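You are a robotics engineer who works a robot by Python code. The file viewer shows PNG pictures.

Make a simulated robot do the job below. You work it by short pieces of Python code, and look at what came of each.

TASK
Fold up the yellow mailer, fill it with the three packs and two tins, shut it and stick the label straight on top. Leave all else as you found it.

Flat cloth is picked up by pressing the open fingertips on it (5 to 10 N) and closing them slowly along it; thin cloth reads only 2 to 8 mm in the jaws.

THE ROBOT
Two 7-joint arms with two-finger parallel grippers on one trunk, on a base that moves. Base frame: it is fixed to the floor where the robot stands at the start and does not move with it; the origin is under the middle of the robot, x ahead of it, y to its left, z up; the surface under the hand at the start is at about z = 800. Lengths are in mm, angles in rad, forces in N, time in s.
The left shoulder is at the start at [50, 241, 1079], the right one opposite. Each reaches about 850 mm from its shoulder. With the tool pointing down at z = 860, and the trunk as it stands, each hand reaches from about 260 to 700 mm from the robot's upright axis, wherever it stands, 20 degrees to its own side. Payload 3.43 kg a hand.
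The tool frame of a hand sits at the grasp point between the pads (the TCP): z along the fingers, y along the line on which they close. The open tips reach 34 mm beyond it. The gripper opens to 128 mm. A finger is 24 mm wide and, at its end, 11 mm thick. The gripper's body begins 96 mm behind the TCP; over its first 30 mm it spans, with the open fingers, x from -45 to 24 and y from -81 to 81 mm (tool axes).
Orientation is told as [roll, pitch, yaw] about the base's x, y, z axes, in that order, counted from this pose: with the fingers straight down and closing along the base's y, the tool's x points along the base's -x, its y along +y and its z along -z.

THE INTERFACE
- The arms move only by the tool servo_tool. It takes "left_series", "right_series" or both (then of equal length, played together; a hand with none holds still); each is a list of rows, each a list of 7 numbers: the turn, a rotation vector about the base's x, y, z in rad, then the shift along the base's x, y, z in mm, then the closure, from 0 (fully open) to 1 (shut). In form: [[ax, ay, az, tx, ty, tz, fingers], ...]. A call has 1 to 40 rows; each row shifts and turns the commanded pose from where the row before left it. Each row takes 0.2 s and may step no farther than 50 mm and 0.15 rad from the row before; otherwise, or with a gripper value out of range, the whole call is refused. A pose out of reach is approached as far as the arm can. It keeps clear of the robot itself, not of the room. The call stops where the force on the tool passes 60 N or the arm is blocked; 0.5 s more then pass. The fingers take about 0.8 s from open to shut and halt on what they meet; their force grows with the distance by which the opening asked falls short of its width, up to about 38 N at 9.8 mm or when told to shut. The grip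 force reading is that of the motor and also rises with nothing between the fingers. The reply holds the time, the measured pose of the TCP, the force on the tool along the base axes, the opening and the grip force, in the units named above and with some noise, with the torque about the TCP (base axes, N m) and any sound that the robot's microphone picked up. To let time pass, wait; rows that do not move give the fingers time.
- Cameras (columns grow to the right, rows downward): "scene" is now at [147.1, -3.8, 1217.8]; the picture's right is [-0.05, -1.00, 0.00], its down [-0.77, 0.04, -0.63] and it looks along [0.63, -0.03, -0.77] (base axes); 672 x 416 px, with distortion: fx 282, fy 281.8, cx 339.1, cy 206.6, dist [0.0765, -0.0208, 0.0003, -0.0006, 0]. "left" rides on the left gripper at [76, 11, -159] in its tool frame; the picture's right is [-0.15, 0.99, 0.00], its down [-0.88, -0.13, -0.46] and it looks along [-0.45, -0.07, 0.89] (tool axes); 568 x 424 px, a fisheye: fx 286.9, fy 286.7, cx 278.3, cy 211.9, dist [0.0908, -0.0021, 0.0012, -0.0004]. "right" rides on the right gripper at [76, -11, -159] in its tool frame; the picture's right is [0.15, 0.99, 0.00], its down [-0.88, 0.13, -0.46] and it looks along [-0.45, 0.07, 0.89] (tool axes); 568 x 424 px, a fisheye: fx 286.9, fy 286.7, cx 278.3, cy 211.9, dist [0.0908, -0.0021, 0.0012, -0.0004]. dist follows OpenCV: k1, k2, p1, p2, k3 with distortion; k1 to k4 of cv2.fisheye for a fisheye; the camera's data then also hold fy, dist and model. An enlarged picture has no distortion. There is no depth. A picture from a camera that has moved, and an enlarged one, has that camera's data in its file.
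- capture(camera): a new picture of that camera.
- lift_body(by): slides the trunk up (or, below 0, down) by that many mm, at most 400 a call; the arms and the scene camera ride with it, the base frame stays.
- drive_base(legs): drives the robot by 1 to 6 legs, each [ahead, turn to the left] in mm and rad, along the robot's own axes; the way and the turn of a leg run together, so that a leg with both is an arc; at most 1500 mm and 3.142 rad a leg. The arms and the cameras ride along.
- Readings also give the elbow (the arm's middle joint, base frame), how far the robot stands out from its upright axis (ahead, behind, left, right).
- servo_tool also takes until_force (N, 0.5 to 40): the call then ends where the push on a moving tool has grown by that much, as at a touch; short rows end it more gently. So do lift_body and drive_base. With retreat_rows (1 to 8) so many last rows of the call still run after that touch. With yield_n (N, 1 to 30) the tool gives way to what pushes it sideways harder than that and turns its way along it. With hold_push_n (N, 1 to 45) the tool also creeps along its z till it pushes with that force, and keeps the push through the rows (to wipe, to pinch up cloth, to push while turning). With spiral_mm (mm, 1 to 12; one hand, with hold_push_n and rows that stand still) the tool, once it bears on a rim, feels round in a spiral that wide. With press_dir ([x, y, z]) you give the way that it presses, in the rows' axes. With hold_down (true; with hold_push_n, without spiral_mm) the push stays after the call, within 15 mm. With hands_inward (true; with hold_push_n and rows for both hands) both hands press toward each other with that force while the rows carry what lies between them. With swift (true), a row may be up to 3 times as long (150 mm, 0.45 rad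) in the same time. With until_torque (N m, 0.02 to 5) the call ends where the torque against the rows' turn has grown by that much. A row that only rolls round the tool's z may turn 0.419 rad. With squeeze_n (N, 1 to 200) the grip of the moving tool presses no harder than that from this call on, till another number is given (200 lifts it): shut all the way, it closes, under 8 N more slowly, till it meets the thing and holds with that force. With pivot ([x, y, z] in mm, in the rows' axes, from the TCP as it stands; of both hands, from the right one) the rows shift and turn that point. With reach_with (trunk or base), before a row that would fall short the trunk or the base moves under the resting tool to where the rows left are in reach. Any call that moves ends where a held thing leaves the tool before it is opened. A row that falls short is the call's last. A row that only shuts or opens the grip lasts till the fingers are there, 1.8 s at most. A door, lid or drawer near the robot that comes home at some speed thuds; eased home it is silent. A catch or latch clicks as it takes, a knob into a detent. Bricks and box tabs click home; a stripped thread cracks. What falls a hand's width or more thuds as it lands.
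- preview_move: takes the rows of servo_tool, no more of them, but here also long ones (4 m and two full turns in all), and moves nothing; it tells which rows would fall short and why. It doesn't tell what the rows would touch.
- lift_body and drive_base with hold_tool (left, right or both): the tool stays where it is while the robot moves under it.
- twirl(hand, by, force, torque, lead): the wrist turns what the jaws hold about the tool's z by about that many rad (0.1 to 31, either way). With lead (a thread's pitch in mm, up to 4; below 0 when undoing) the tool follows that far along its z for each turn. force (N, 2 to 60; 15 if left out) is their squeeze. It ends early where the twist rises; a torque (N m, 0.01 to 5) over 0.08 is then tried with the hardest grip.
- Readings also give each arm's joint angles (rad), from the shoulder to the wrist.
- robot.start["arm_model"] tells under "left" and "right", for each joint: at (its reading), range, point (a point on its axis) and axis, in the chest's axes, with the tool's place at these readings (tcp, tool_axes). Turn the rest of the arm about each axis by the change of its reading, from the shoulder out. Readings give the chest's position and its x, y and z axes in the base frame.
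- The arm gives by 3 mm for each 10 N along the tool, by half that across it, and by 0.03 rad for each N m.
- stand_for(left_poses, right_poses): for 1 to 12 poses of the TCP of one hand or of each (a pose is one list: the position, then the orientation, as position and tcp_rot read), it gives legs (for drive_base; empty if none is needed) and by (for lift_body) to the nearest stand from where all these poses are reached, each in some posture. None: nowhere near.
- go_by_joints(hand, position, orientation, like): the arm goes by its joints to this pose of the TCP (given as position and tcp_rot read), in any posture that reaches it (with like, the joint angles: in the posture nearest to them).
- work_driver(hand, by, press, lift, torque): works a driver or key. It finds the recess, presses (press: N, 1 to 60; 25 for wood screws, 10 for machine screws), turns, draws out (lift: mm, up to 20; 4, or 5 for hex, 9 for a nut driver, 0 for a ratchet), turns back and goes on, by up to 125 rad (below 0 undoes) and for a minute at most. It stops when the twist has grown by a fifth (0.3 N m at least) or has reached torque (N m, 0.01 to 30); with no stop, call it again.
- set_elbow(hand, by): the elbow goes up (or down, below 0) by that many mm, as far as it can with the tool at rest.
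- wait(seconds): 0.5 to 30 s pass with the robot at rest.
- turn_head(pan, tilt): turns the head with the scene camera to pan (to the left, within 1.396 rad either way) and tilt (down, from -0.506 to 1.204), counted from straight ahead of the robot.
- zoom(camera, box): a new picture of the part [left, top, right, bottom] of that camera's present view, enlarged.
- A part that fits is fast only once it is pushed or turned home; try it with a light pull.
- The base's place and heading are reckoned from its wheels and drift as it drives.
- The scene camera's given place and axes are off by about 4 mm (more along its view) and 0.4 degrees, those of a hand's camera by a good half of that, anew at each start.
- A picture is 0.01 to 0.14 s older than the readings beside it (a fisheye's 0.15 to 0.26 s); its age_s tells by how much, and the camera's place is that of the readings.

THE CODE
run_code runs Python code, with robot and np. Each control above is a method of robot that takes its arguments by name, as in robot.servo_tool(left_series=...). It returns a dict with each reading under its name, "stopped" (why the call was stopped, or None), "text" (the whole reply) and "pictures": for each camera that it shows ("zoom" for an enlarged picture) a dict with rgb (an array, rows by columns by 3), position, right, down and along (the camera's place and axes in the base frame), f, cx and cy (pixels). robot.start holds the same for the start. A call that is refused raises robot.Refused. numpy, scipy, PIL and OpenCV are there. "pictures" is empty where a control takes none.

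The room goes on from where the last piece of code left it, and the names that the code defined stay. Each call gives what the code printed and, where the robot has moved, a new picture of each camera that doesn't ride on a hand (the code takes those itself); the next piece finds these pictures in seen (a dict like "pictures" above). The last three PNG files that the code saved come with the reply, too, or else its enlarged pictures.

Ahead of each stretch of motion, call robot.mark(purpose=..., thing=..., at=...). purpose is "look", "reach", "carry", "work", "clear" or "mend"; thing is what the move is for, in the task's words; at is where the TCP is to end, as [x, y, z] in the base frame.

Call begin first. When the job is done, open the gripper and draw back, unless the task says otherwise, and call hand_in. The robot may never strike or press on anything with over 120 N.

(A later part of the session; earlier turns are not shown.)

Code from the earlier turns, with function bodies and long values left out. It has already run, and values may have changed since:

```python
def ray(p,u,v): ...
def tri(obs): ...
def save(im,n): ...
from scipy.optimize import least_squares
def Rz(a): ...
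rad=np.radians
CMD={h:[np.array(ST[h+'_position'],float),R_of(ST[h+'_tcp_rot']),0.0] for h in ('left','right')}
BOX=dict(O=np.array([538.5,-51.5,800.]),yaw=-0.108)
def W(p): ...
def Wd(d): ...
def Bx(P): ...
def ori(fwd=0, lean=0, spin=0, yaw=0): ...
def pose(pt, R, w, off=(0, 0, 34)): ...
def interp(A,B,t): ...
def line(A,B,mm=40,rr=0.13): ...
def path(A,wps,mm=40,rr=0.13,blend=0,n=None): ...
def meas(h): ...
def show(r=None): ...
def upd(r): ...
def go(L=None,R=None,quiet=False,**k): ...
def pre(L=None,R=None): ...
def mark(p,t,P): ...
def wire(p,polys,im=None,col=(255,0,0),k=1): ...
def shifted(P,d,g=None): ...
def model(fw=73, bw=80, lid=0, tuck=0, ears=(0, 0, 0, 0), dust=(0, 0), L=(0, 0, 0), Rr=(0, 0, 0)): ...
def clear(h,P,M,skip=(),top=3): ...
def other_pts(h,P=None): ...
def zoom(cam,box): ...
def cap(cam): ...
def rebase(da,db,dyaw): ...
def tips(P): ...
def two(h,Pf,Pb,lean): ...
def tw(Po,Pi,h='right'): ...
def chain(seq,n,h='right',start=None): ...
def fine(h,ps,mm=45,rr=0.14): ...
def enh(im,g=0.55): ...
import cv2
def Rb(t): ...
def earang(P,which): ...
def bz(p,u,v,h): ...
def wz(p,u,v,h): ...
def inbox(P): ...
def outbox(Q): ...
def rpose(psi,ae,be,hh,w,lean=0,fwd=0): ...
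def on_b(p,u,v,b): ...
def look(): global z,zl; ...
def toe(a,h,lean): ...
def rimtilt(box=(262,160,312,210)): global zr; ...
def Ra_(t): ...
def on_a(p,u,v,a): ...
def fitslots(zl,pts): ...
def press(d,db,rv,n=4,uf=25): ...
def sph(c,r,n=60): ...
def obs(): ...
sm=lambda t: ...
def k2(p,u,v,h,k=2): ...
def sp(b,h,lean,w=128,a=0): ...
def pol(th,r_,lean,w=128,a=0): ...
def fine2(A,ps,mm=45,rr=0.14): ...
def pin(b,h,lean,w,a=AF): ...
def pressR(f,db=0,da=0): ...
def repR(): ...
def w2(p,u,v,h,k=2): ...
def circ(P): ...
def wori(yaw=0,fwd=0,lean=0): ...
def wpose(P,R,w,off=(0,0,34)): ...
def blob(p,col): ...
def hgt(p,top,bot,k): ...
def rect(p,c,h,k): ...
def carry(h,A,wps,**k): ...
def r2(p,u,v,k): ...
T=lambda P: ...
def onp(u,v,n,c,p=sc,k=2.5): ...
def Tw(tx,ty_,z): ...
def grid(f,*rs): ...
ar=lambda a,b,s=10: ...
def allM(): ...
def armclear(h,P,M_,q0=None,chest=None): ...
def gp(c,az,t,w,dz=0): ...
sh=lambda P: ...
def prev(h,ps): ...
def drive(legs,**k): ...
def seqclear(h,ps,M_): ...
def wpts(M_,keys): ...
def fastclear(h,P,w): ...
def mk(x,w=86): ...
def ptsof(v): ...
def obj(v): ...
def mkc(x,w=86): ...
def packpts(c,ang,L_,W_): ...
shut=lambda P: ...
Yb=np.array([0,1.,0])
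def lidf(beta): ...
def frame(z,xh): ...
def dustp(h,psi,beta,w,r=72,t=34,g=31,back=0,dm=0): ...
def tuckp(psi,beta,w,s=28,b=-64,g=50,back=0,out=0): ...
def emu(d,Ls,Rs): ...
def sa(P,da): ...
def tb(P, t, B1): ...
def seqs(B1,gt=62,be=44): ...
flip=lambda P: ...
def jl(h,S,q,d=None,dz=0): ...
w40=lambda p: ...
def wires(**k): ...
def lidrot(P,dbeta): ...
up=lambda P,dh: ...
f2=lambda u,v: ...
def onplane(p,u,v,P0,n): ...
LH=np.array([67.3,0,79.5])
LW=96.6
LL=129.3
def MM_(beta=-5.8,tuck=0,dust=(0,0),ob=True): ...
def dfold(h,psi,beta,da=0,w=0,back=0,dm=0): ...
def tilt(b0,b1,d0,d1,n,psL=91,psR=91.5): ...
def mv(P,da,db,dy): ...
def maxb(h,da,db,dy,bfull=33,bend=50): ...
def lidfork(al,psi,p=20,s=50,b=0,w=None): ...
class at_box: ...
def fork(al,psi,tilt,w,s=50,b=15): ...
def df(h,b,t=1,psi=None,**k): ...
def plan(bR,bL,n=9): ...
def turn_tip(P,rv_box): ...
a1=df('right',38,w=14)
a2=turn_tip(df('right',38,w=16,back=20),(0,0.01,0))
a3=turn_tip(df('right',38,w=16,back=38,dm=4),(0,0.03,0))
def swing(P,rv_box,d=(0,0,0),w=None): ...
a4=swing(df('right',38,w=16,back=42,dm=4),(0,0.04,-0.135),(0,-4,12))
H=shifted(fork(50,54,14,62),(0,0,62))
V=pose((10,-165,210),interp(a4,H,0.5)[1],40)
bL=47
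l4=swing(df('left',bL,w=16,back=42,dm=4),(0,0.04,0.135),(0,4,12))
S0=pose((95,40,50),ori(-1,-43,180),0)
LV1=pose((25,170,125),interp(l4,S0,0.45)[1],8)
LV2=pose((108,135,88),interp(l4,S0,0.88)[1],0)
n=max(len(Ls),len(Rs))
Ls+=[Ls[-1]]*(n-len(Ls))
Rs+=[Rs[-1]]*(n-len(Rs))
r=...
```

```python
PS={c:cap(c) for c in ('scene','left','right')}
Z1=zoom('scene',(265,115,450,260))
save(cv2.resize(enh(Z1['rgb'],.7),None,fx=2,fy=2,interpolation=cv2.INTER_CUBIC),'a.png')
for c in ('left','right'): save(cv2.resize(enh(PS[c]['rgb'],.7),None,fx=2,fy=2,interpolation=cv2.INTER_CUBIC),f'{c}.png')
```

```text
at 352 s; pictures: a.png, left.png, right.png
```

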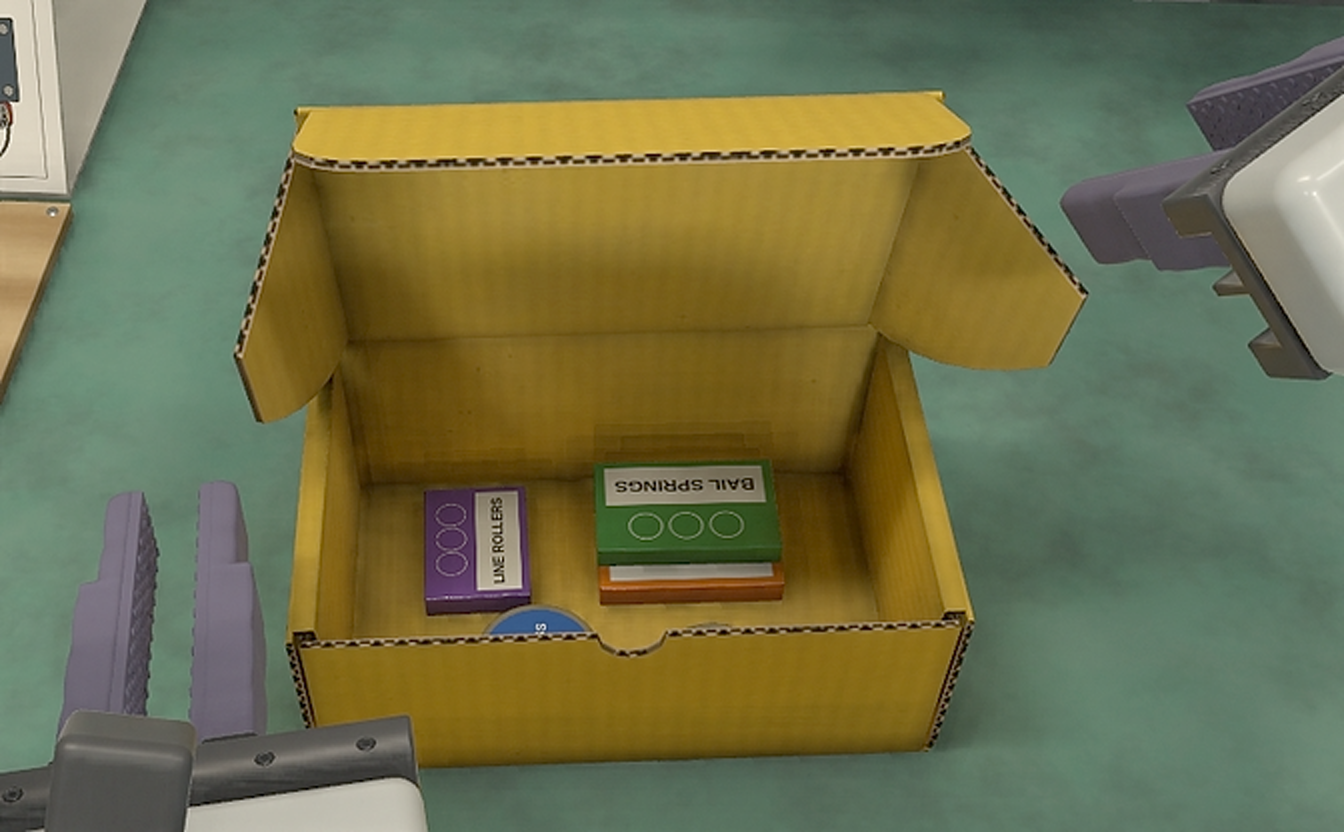

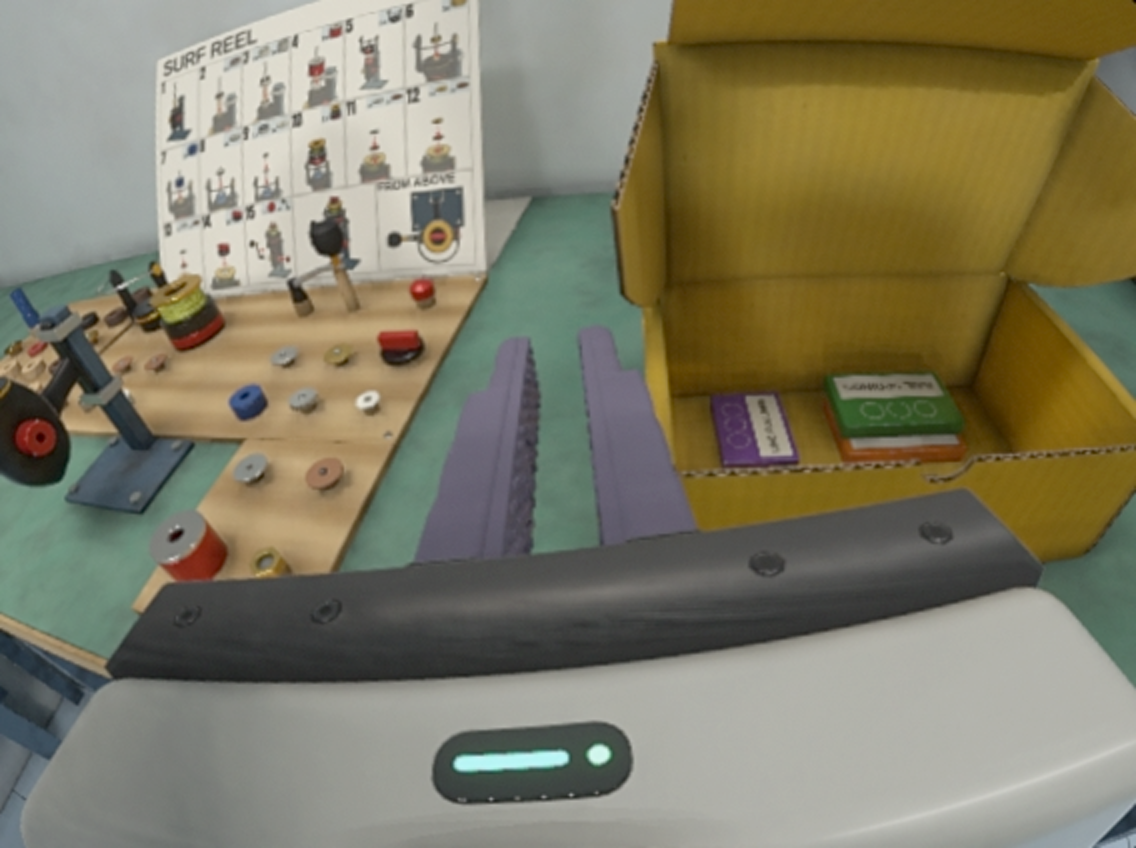

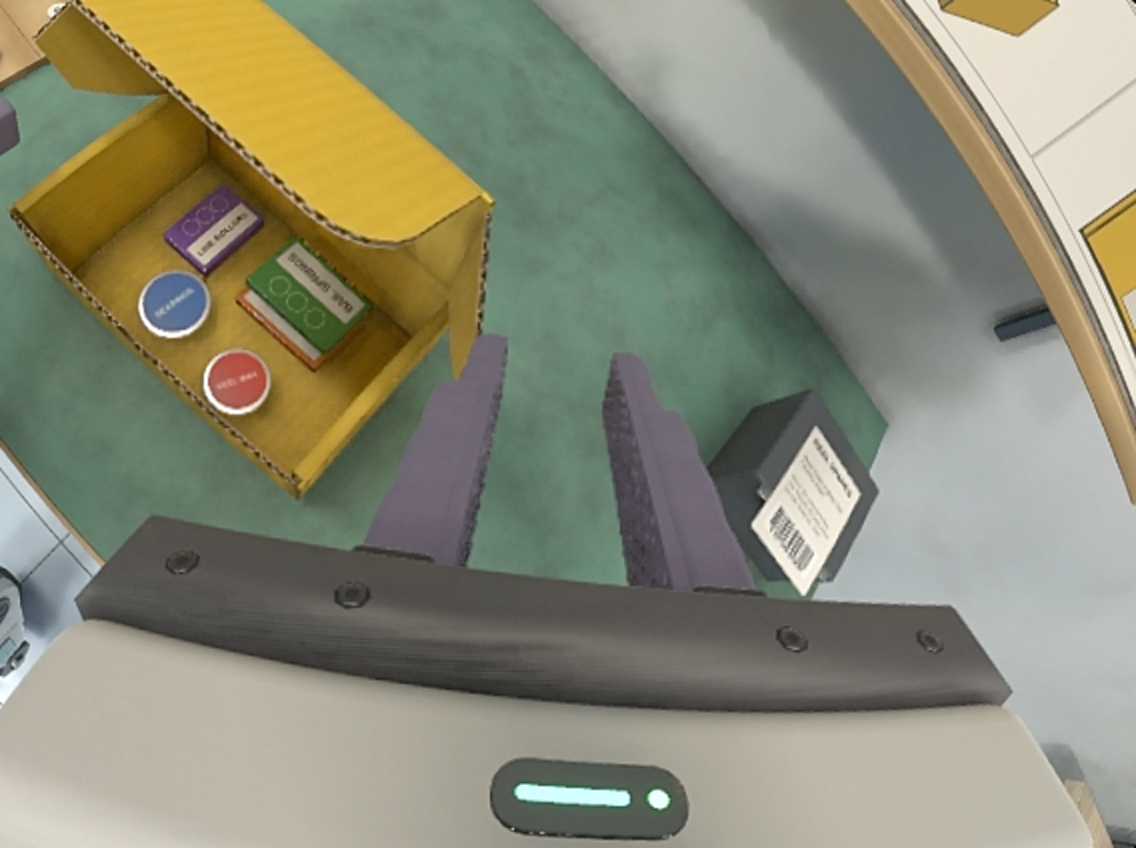

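```python
pl,pr=PS['left'],PS['right']
T={}
for nm,o in (('beadL',[(Z1,297,110),(pl,655,45)]),('beadR',[(Z1,941,93),(pr,492,202)]),('Ltop',[(Z1,236,355),(pl,615,205),(pr,38,38)]),('Llow',[(Z1,258,421),(pl,622,292),(pr,75,89)]),('Rlow',[(Z1,1048,366),(pr,457,379)]),('FL',[(Z1,290,647),(pr,13,212)]),('FR',[(Z1,970,623),(pr,298,497)])):
    X,e=tri([(p,*f2(u,v)) for p,u,v in o]); T[nm]=Bx(X); print(nm,T[nm].round(1),e)
print(k2(Z1,931,750,0),k2(pl,1085,552,0),k2(Z1,345,345,79.5),k2(Z1,873,325,79.5),k2(pl,1003,272,79.5),k2(pl,668,282,79.5))
```

```text
beadL [ 17.6  98.1 205.9] [0.8, 0.8]
beadR [ 29.9 -93.6 202.1] [0.0, 0.0]
Ltop [-33.6 116.8 160.4] [3.3, 1.8, 2.3]
Llow [-23.8 117.  120.6] [2.9, 2.0, 1.2]
Rlow [  -0.6 -134.6  120. ] [4.9, 4.9]
FL [-82.9 109.   77.8] [1.9, 1.9]
FR [ -83.3 -108.4   84.4] [2.3, 2.3]
[ -76.7 -109.5    0. ] [ -69.2 -115.3    0. ] [ 48.9 100.6  79.5] [ 57.9 -94.5  79.5] [  69.1 -102.6   79.5] [62.4 95.5 79.5]
at 352 s; pictures: none, as the robot has not moved
```

```python
print(Bx(Z1['position']),Bx(pl['position']),Bx(pr['position']))
def keyp(x):
    da,db,dy,be,pL,pR=x[:6]; e,n=lidf(be); K={}
    K['beadL']=LH+LL*e+LW*Yb; K['beadR']=LH+LL*e-LW*Yb
    for s,sd,p_ in (('L',1,pL),('R',-1,pR)):
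        d=sd*Yb*np.cos(rad(p_))+n*np.sin(rad(p_))
        K[s+'top']=LH+sd*LW*Yb+x[6]*e+68.3*d; K[s+'low']=LH+sd*LW*Yb+x[7]*e+68.3*d
        K['F'+s]=np.array([x[8],sd*108,80]); K['B'+s]=np.array([-68,sd*108,0.]); K['H'+s]=LH+sd*LW*Yb+np.array([-1,0,0])
    return {k:Rz(dy)@v+[da,db,0] for k,v in K.items()}
OB=[('beadL',Z1,297,110),('beadL',pl,655,45),('beadR',Z1,941,93),('beadR',pr,492,202),('Ltop',Z1,236,355),('Ltop',pl,615,205),('Ltop',pr,38,38),('Llow',Z1,258,421),('Llow',pl,622,292),('Llow',pr,75,89),('Rtop',Z1,1087,293),('Rlow',Z1,1048,366),('Rlow',pr,457,379),('FL',Z1,290,647),('FL',pr,13,212),('FR',Z1,970,623),('FR',pr,298,497),('BR',Z1,931,750),('BR',pl,1085,552),('HL',Z1,345,345),('HR',Z1,873,325),('HR',pl,1003,272),('HL',pl,668,282)]
def resid(x,OB=OB):
    K=keyp(x); out=[]
    for k,p,u,v in OB:
        o,d=ray(p,*f2(u,v)); X=W(K[k])-o; 
        if p is Z1: X=X+Wd(x[9:12])
        out.append(X-d*(X@d))
    return np.concatenate(out+[np.array(x[9:12])*0.3])
s=least_squares(resid,[0,0,0,10,55,55,86,55,-69,0,0,0],loss='soft_l1',f_scale=2); print(s.x.round(3))
for o,r_ in zip(OB,s.fun[:-3].reshape(-1,3)): print(o[0],'S' if o[1] is Z1 else 'L' if o[1] is pl else 'R',r_.round(1))
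```

```text
[-381.4242527    22.28100878  498.8       ] [-217.56845676  105.09291165  230.48822777] [-106.24023998 -123.51648015  375.31418724]
[-7.20100e+00  6.70000e-02  3.10000e-02  1.47350e+01  7.31380e+01
  5.24930e+01  1.02089e+02  6.04590e+01 -7.19590e+01 -4.26800e+00
  1.52600e+00 -4.86000e-01]
beadL S [-0.2 -0.1 -0.3]
beadL L [ 0.   0.6 -0.3]
beadR S [-0.7 -1.1 -0.4]
beadR R [ 1.4 -1.6  0.9]
Ltop S [ 0.9 -0.   0.9]
Ltop L [0.2 0.5 0.5]
Ltop R [-0.7 -0.5 -0.9]
Llow S [ 0.7 -0.3  0.6]
Llow L [-0.2 -0.  -0.3]
Llow R [ 0.7 -0.1  0.2]
Rtop S [-0.4  0.2 -0.5]
Rlow S [0.2 0.  0.2]
Rlow R [-4.  -7.3 -1.3]
FL S [-0.5  0.2 -0.3]
FL R [-0.5 -2.1 -1.7]
FR S [-1.2 -0.8 -0.6]
FR R [ 8.3 -0.3  0.6]
BR S [ 0.4  1.2 -0.1]
BR L [-0.6  2.6 -2.9]
HL S [ 1.2 -0.7  1.1]
HR S [ 0.   1.5 -0.5]
HR L [ 0.3  2.9 -3.8]
HL L [-1.2  3.  -2.7]
at 352 s; pictures: none, as the robot has not moved
```

```python
rebase(s.x[0],s.x[1],s.x[2])
def MM_(beta=-5.8,tuck=0,dust=(0,0),ob=True):
    M_=model(fw=88,bw=89,lid=0,tuck=0,dust=dust,ears=(90,90,90,90),L=(90,90,90),Rr=(90,90,90))
    for k in ('fe1','fe-1','be1','be-1'): M_.pop(k)
    e,n=lidf(beta); Y=Yb; H=LH
    M_['lid']=[H-LW*Y,H-LW*Y+LL*e,H+LW*Y+LL*e,H+LW*Y]
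    for sd,p_ in zip((1,-1),dust):
        d=sd*Y*np.cos(rad(p_))+n*np.sin(rad(p_))
        M_['d%d'%sd]=[H+sd*LW*Y+r_*e+t_*d for r_,t_ in ((3,0),(5,12),(12,26),(30,47),(60,68.3),(101,68.3),(123,0))]
    H=H+LL*e; u,_=lidf(beta+tuck)
    M_['tuck']=[H+y*Y+r_*u for y,r_ in ((-91,0),(-91,50),(-85,65),(-70,71),(70,71),(85,65),(91,50),(91,0))]
    if ob: M_.update(obs())
    return M_
for c in ('left','right'): save(wire(PS[c],wires(beta=14.7,tuck=54,dust=(73,52.5)),k=2),f'{c}.png')
Zl=zoom('left',(290,90,380,200)); Zs=zoom('scene',(275,150,330,205))
save(np.hstack([enh(Zl['rgb'],.6)[:416],enh(Zs['rgb'],.6)]),'a.png')
```

```text
at 352 s; pictures: left.png, right.png, a.png
```

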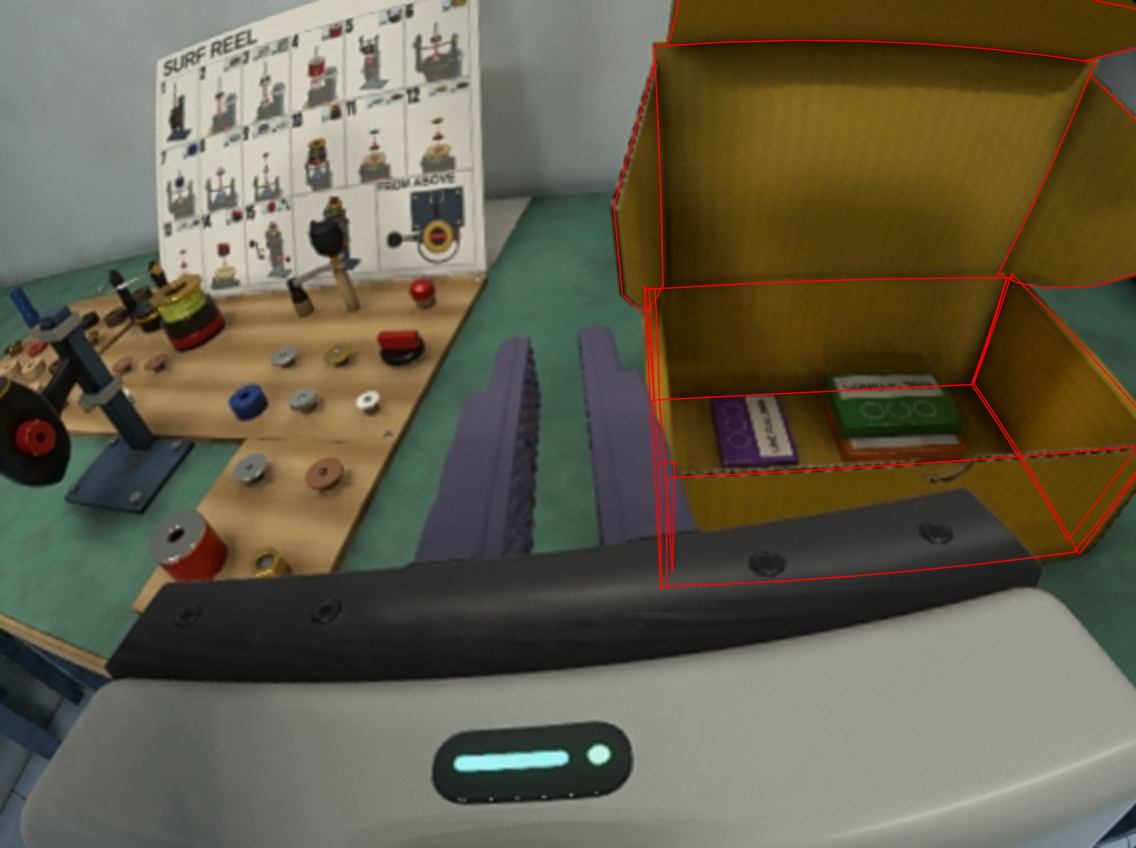

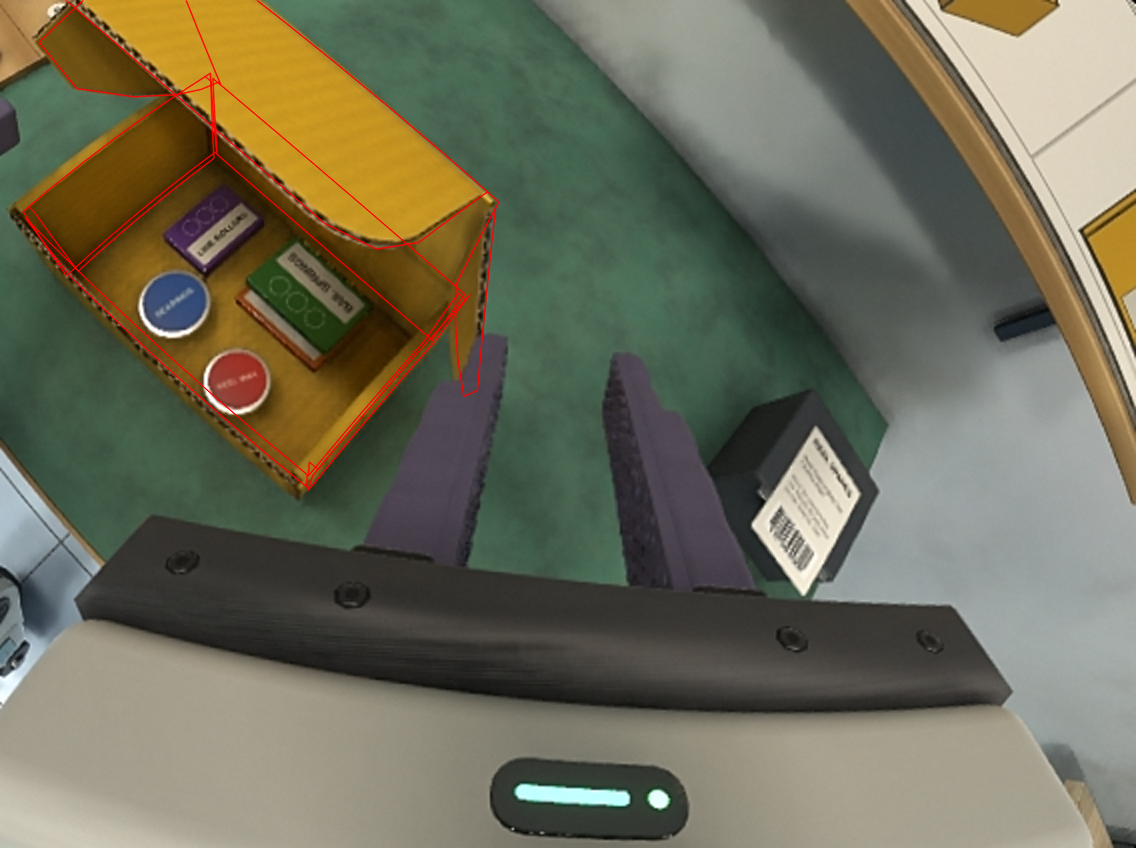

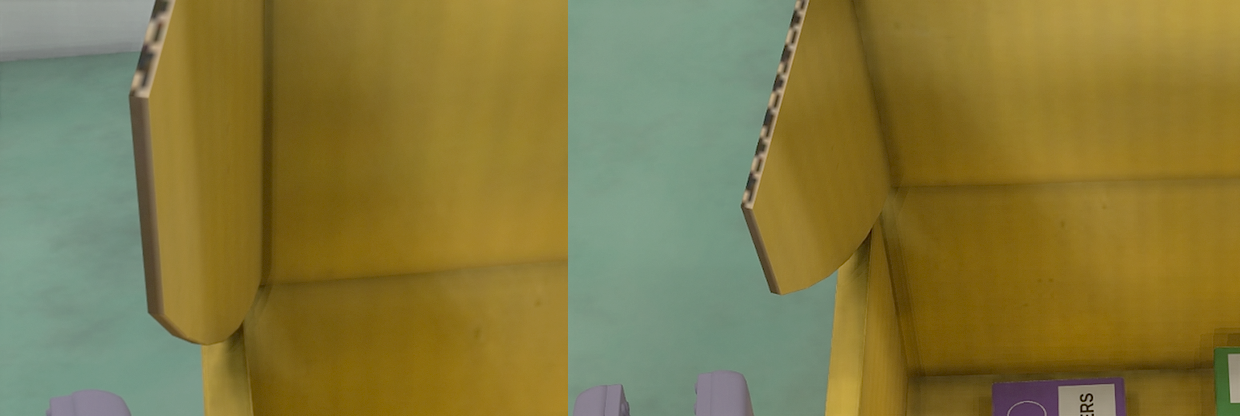

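```python
def dustp(h,psi,beta,w,r=72,t=34,g=31,back=0,dm=0):
    sd=1 if h=='left' else -1; e,n=lidf(beta); p=rad(psi); d=sd*Yb*np.cos(p)+n*np.sin(p); m=sd*Yb*np.sin(p)-n*np.cos(p)
    z=-(e*np.cos(rad(g))+d*np.sin(rad(g)))
    return pose(LH+sd*LW*Yb+r*e+t*d-back*z+dm*m,frame(z,-d),w)
for h in CMD: CMD[h]=meas(h)
M=MM_(beta=14.7,tuck=54,dust=(73,52.5))
GL=dustp('left',73,14.7,26); GR=dustp('right',52.5,14.7,28)
BL=dustp('left',73,14.7,28,back=48,dm=2); BR=dustp('right',52.5,14.7,32,back=52)
print(tips(CMD['left']),tips(BL),tips(CMD['right']),tips(BR))
VL=pose((-42,140,160),interp(CMD['left'],BL,0.6)[1],24)
Ls=path(CMD['left'],[VL,BL],mm=36,rr=0.135,blend=25); Rs=path(CMD['right'],[BR],n=len(Ls))
Li=line(BL,GL,25); Ri=line(BR,GR,27)
print(len(Ls),[clear('left',P,M,top=1)[0] for P in Ls+Li]); print([clear('right',P,M,top=1)[0] for P in Rs+Ri])
print([clear('left',a,{'oth':other_pts('right',b)},top=1)[0][0] for a,b in zip(Ls+Li,Rs+Ri)])
ts=np.linspace(0,1,7)[1:]
FL=[dustp('left',73+17.5*t,14.7-8*np.sin(min(1,t*1.6)*np.pi/2),0) for t in ts]; FR=[dustp('right',52.5+38.5*t,14.7-8*np.sin(min(1,t*1.6)*np.pi/2),0) for t in ts]
TL=[dustp('left',90.5,b,0) for b in np.linspace(6.7,36,6)[1:]]; TR=[dustp('right',91,b,0) for b in np.linspace(6.7,36,6)[1:]]
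pre(Ls+Li+FL+TL,Rs+Ri+FR+TR)
```

```text
[[-44.0, 151.0, 112.0], [-43.0, 135.0, 112.0]] [[-11.0, 129.0, 176.0], [-19.0, 102.0, 174.0]] [[-8.0, -138.0, 190.0], [9.0, -168.0, 203.0]] [[-18.0, -121.0, 178.0], [0.0, -146.0, 182.0]]
5 [(22, 'd1', 'tip+'), (17, 'd1', 'tip+'), (14, 'd1', 'tip+'), (11, 'd1', 'tip+'), (13, 'd1', 'tip+'), (12, 'd1', 'tip+'), (13, 'd1', 'fin+')]
[(17, 'd-1', 'tip-'), (16, 'd-1', 'tip-'), (15, 'd-1', 'tip-'), (16, 'd-1', 'tip-'), (19, 'd-1', 'tip+'), (15, 'd-1', 'tip+'), (14, 'd-1', 'fin+')]
[163, 161, 159, 155, 150, 137, 125]
every row is in reach
at 352 s; pictures: scene
```

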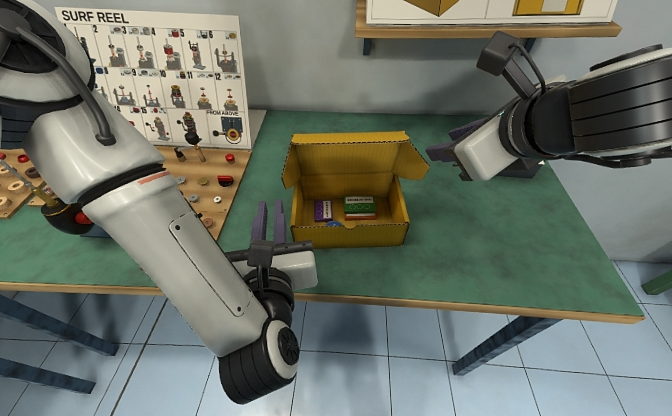

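```python
mark('mend','dust flaps of the yellow mailer',GR)
r=go(Ls+Li,Rs+Ri)
for c in ('left','right'):
    p=cap(c); save(wire(p,wires(beta=14.7,tuck=54,dust=(73,52.5)),k=2),f'{c}.png')
```

```text
t 354.3 stopped: None
  left tip(box) [ 15.5 104.6 142.2] dcmd [-2.3 -2.1  1.2] drot [ 0.007 -0.008 -0.001] F(box) [0.1 0.3 0.5] M [-0.01, 0.0, 0.0] w 26.1 gf 0.0
  right tip(box) [  22.4 -118.3  142.9] dcmd [-0.5 -0.9  0.6] drot [-0.005  0.001  0.   ] F(box) [-0.5 -0.4  0. ] M [0.01, 0.0, 0.0] w 28.3 gf 0.1
  | left joints allow a turn about the tool's z of: [5.061, -2.443]
  | right joints allow a turn about the tool's z of: [2.443, -4.014]
at 354 s; pictures: scene, left.png, right.png
```

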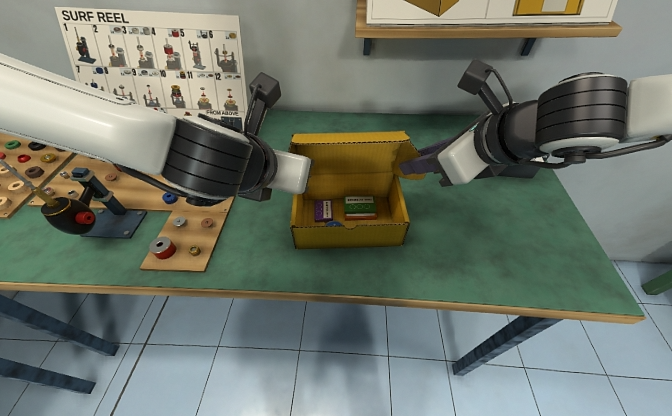

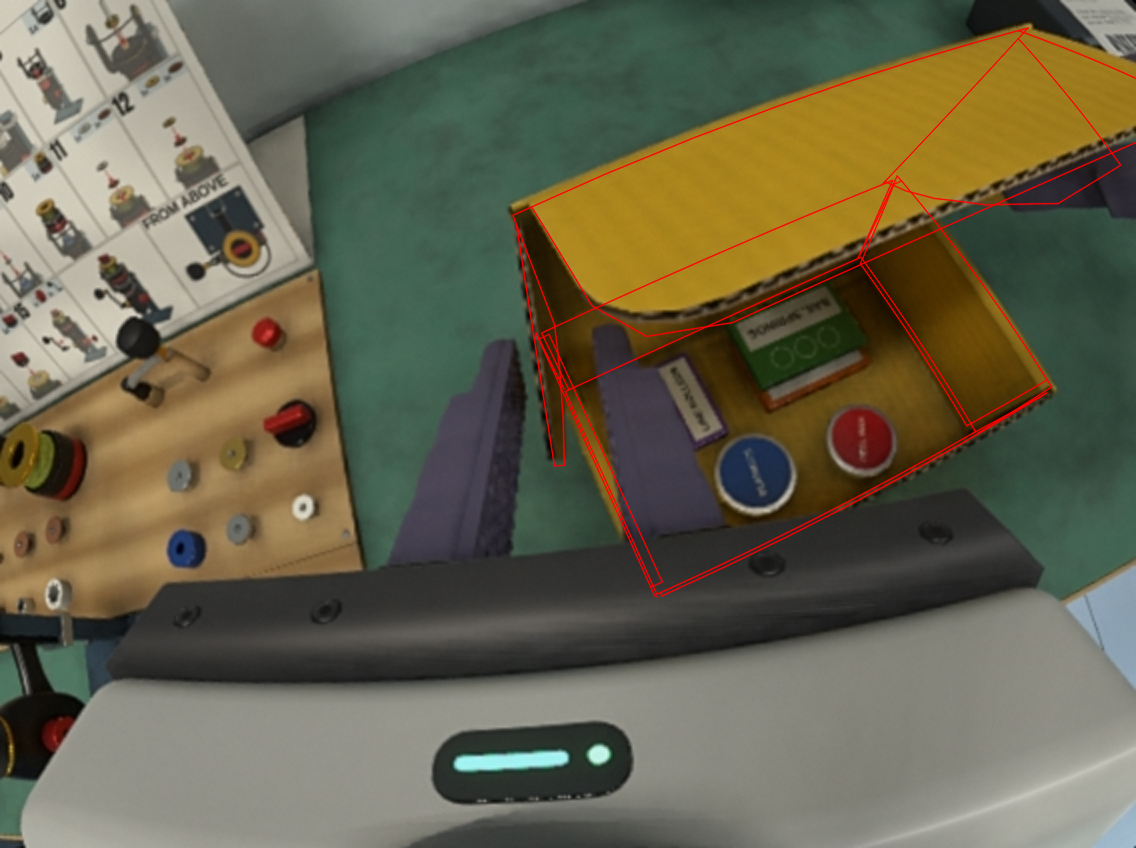

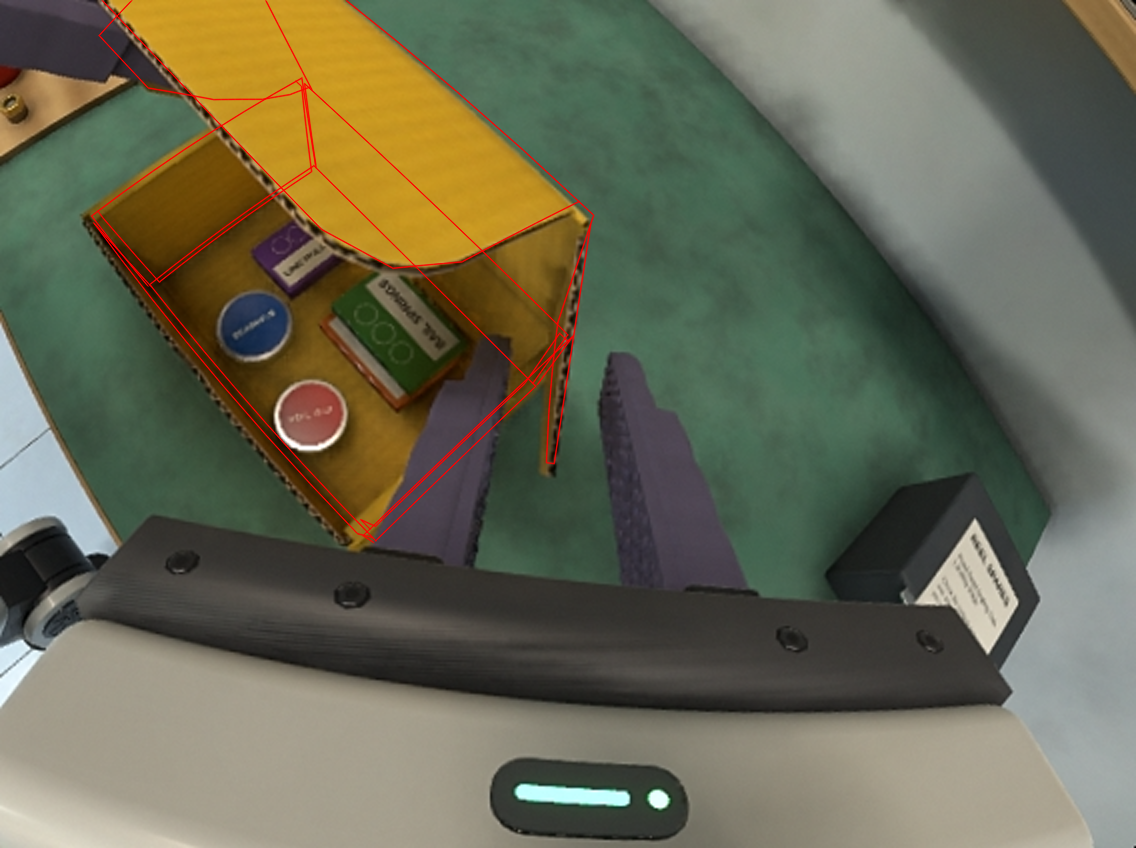

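```python
mark('mend','dust flaps of the yellow mailer',FR[-1])
r=go([dustp('left',73,14.7,0)],[dustp('right',52.5,14.7,0)])
if min(r['left_width'],r['right_width'])>0.8:
    r=go(FL,FR)
    for c in ('left','right'):
        p=cap(c); save(wire(p,wires(beta=6.7,tuck=54,dust=(90.5,91)),k=2),f'{c}.png')
```

```text
t 354.9 stopped: None
  left tip(box) [ 16.4 104.6 141.7] dcmd [-1.4 -2.1  0.7] drot [-0.001 -0.007  0.008] F(box) [-0.1  1.9  0.2] M [-0.24, -0.02, 0.01] w 1.9 gf 37.8
  right tip(box) [  21.9 -118.6  142.4] dcmd [-1.1 -1.2  0.1] drot [-0.004  0.    -0.002] F(box) [ 0.7 -2.6  0.4] M [0.02, -0.05, -0.15] w 2.0 gf 38.0
  | left joints allow a turn about the tool's z of: [5.061, -2.443]
  | right joints allow a turn about the tool's z of: [2.443, -4.014]
t 356.5 stopped: None
  left tip(box) [ 27.3  96.1 147. ] dcmd [ 2.  -0.4 -0.2] drot [ 0.003 -0.008  0.002] F(box) [-0.2  3.  -1. ] M [-0.12, -0.09, 0.04] w 1.9 gf 38.0
  right tip(box) [ 25.2 -97.2 146.9] dcmd [ 0.  -1.  -0.1] drot [-0.001 -0.001 -0.009] F(box) [ 1.2 -2.9  0.5] M [0.04, 0.04, -0.1] w 2.0 gf 38.7
  | left joints allow a turn about the tool's z of: [4.887, -2.094]
  | right joints allow a turn about the tool's z of: [2.269, -4.887]
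at 356 s; pictures: scene, left.png, right.png
```

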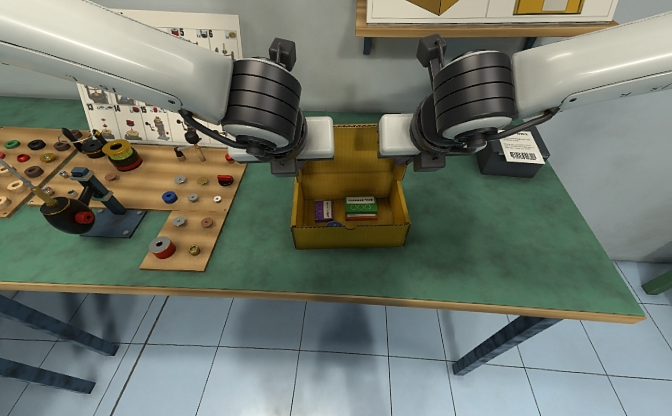

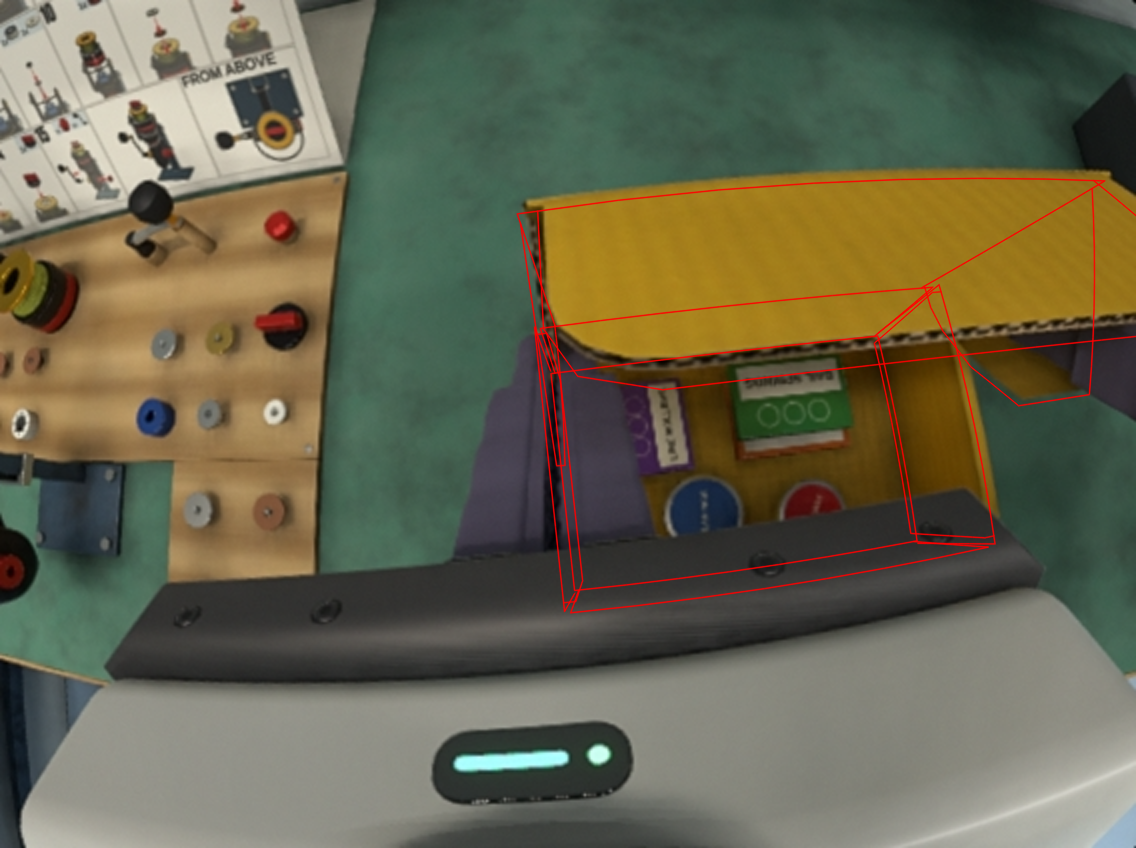

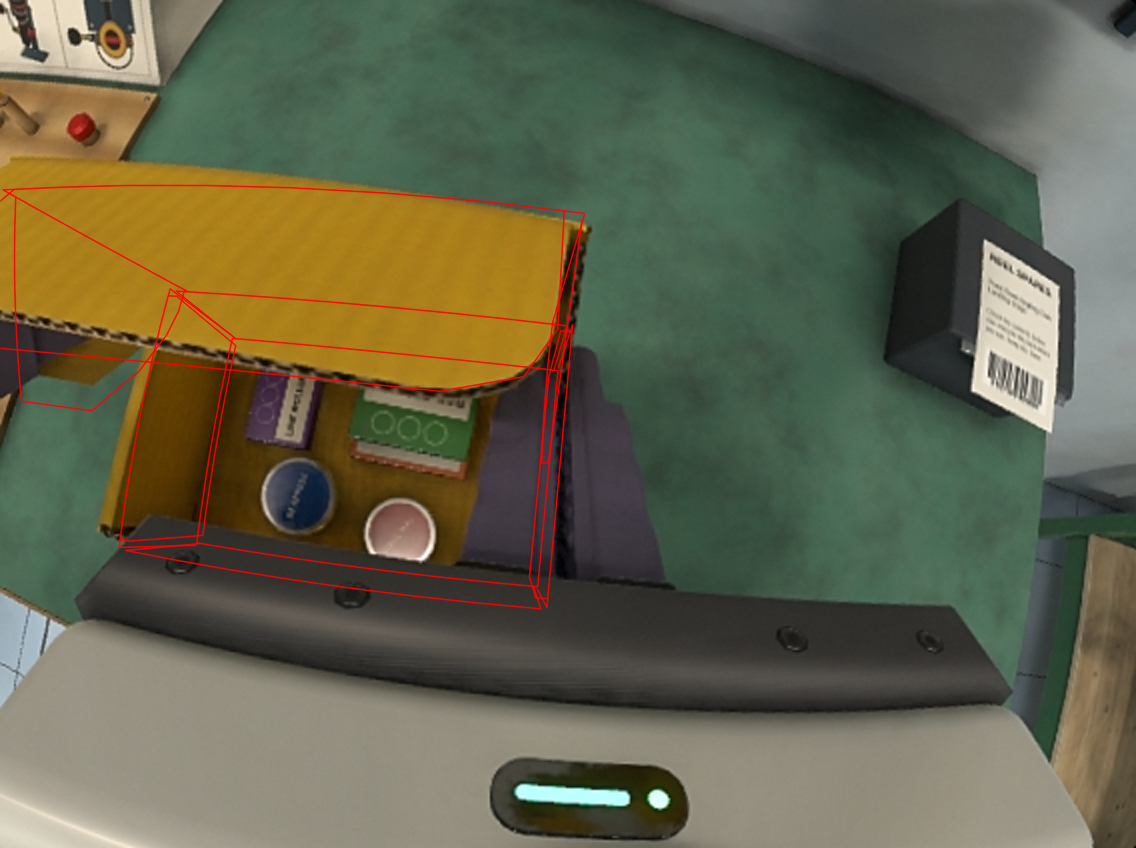

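```python
p=cap('right'); save(wire(p,wires(beta=6.7,tuck=54,dust=(90.5,91)),k=2),'right.png')
DA_=8   # slide the box back a little while tilting
bs=np.linspace(6.7,36,6)[1:]
TL=[sa(dustp('left',90.5,b,0),DA_*(i+1)/5) for i,b in enumerate(bs)]; TR=[sa(dustp('right',91,b,0),DA_*(i+1)/5) for i,b in enumerate(bs)]
old=dict(BOX); rebase(DA_,0,0)
a1=dustp('right',91,36,14); a2=turn_tip(dustp('right',91,36,16,back=20),(0,0.01,0)); a3=turn_tip(dustp('right',91,36,16,back=40,dm=4),(0,0.03,0)); a4=swing(dustp('right',91,36,16,back=44,dm=4),(0,0.04,-0.135),(0,-4,12))
FB=-5
H=shifted(fork(44,54,8,62,b=FB),(0,0,22))
V=pose((-10,-150,195),interp(a4,H,0.5)[1],40); V2=shifted(interp(V,H,0.7),(0,0,18))
Rs=[a1,a2,a3,a4]+path(a4,[V,V2,H],mm=40,rr=0.14,blend=40)
Ls=[TL[-1]]*4+[dustp('left',90.5,b,0) for b in (41,46)]; Ls+=[Ls[-1]]*(len(Rs)-len(Ls))
print(len(Rs))
for i,(a,b) in enumerate(zip(Ls,Rs)):
    M=MM_(beta=36 if i<4 else 41 if i==4 else 46,tuck=54,dust=(90,90)); M['oth']=other_pts('left',a); print(i,tips(b),clear('right',b,M,top=2))
F=[fork(*k,b=FB) for k in ((44,66,8,62),(42,85,15,59),(39,97,21,57),(36,107,25,55),(27,105,28,54))]
BOX.update(old)
pre(TL+Ls+[Ls[-1]]*5,TR+Rs+F)
```

```text
18
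0 [[-2.0, -89.0, 118.0], [-3.0, -103.0, 118.0]] [(6, 'd-1', 'tip+'), (7, 'd-1', 'fin+')]
1 [[-21.0, -88.0, 126.0], [-21.0, -104.0, 126.0]] [(7, 'd-1', 'tip+'), (9, 'd-1', 'tip-')]
2 [[-39.0, -92.0, 133.0], [-40.0, -108.0, 133.0]] [(5, 'd-1', 'tip-'), (11, 'd-1', 'tip+')]
3 [[-49.0, -129.0, 137.0], [-51.0, -145.0, 137.0]] [(21, 'd-1', 'tip-'), (26, 'tuck', 'fin-')]
4 [[-43.0, -128.0, 145.0], [-44.0, -148.0, 146.0]] [(16, 'tuck', 'fin-'), (22, 'd-1', 'tip-')]
5 [[-38.0, -128.0, 152.0], [-37.0, -151.0, 155.0]] [(20, 'd-1', 'tip-'), (20, 'tuck', 'fin-')]
6 [[-34.0, -128.0, 160.0], [-29.0, -154.0, 164.0]] [(17, 'lid', 'tip-'), (19, 'd-1', 'tip-')]
7 [[-30.0, -129.0, 167.0], [-21.0, -156.0, 174.0]] [(17, 'lid', 'tip-'), (19, 'd-1', 'tip-')]
8 [[-27.0, -129.0, 173.0], [-14.0, -158.0, 183.0]] [(18, 'lid', 'tip-'), (21, 'd-1', 'tip-')]
9 [[-27.0, -126.0, 180.0], [-8.0, -156.0, 191.0]] [(19, 'lid', 'tip-'), (23, 'd-1', 'tip-')]
10 [[-28.0, -121.0, 185.0], [-4.0, -150.0, 198.0]] [(20, 'lid', 'tip-'), (23, 'tuck', 'tip-')]
11 [[-31.0, -111.0, 189.0], [-1.0, -139.0, 203.0]] [(22, 'lid', 'tip-'), (22, 'tuck', 'tip-')]
12 [[-38.0, -94.0, 192.0], [-2.0, -120.0, 207.0]] [(20, 'tuck', 'tip-'), (25, 'lid', 'tip-')]
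13 [[-46.0, -75.0, 194.0], [-4.0, -97.0, 210.0]] [(24, 'tuck', 'tip-'), (32, 'lid', 'tip-')]
14 [[-53.0, -56.0, 196.0], [-6.0, -74.0, 211.0]] [(28, 'tuck', 'tip-'), (38, 'lid', 'tip-')]
15 [[-61.0, -39.0, 196.0], [-9.0, -51.0, 210.0]] [(30, 'tuck', 'tip-'), (41, 'lid', 'tip+')]
16 [[-68.0, -22.0, 191.0], [-11.0, -28.0, 203.0]] [(28, 'tuck', 'tip-'), (35, 'lid', 'tip+')]
17 [[-75.0, -5.0, 184.0], [-14.0, -5.0, 192.0]] [(23, 'tuck', 'tip-'), (26, 'lid', 'tip+')]
every row is in reach
at 356 s; pictures: scene, right.png
```

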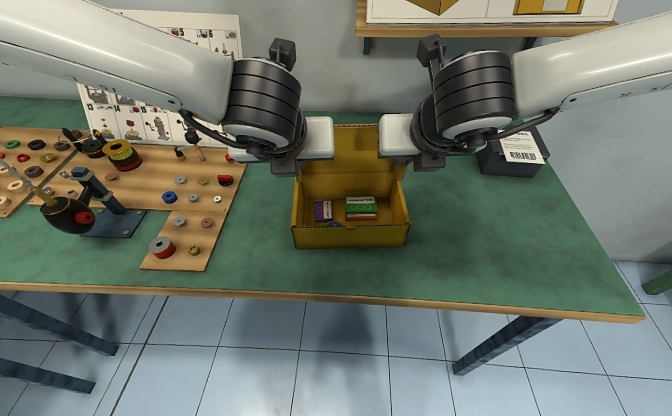

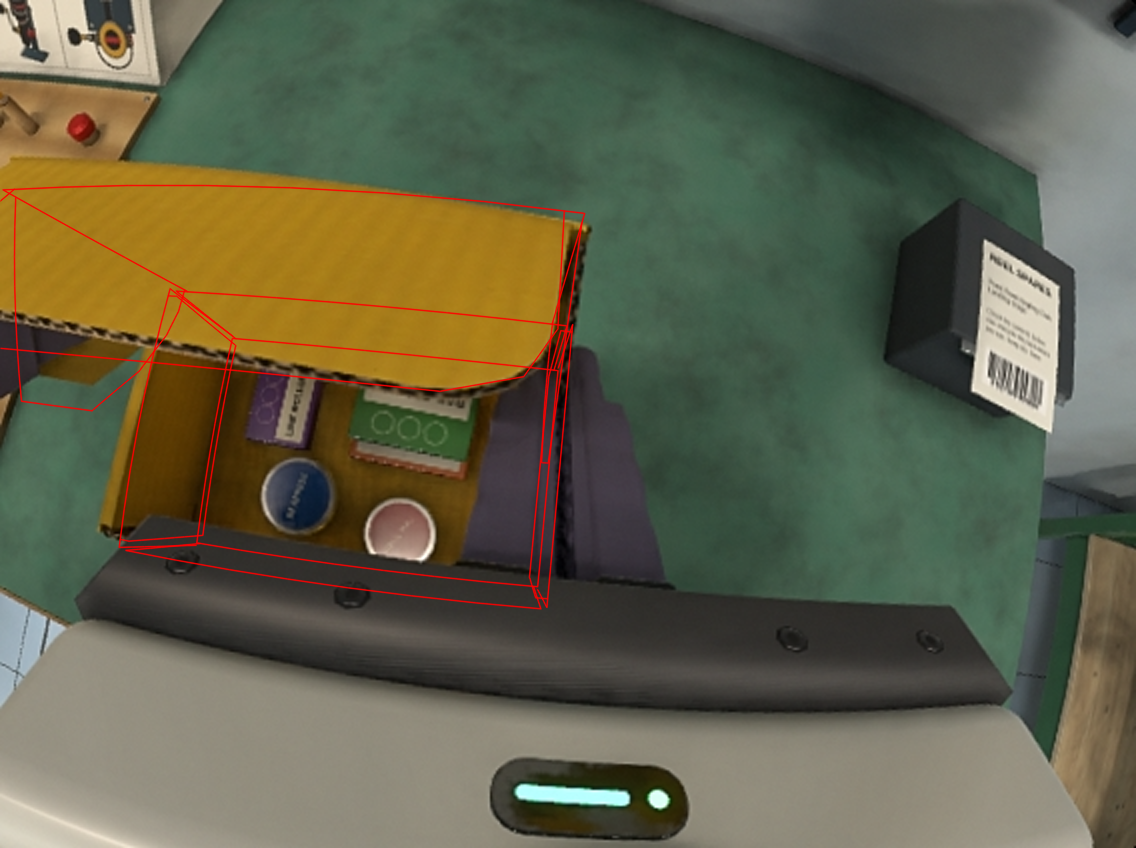

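```python
r=upd(robot.wait(seconds=0.5)); show(r)
p=cap('right'); save(wire(p,wires(beta=6.7,tuck=54,dust=(90.5,91)),k=2),'right.png')
```

```text
t 357.0 stopped: None
  left tip(box) [ 27.8  95.7 147.3] dcmd [ 2.5 -0.8  0.2] drot [ 0.002 -0.007  0.004] F(box) [ 0.6  2.8 -0.7] M [-0.06, -0.2, 0.03] w 1.9 gf 38.7
  right tip(box) [ 24.8 -97.3 147. ] dcmd [-0.3 -1.1 -0. ] drot [-0.     0.001 -0.009] F(box) [ 0.9 -2.5  1.3] M [-0.01, 0.09, -0.02] w 2.0 gf 37.4
at 357 s; pictures: scene, right.png
```

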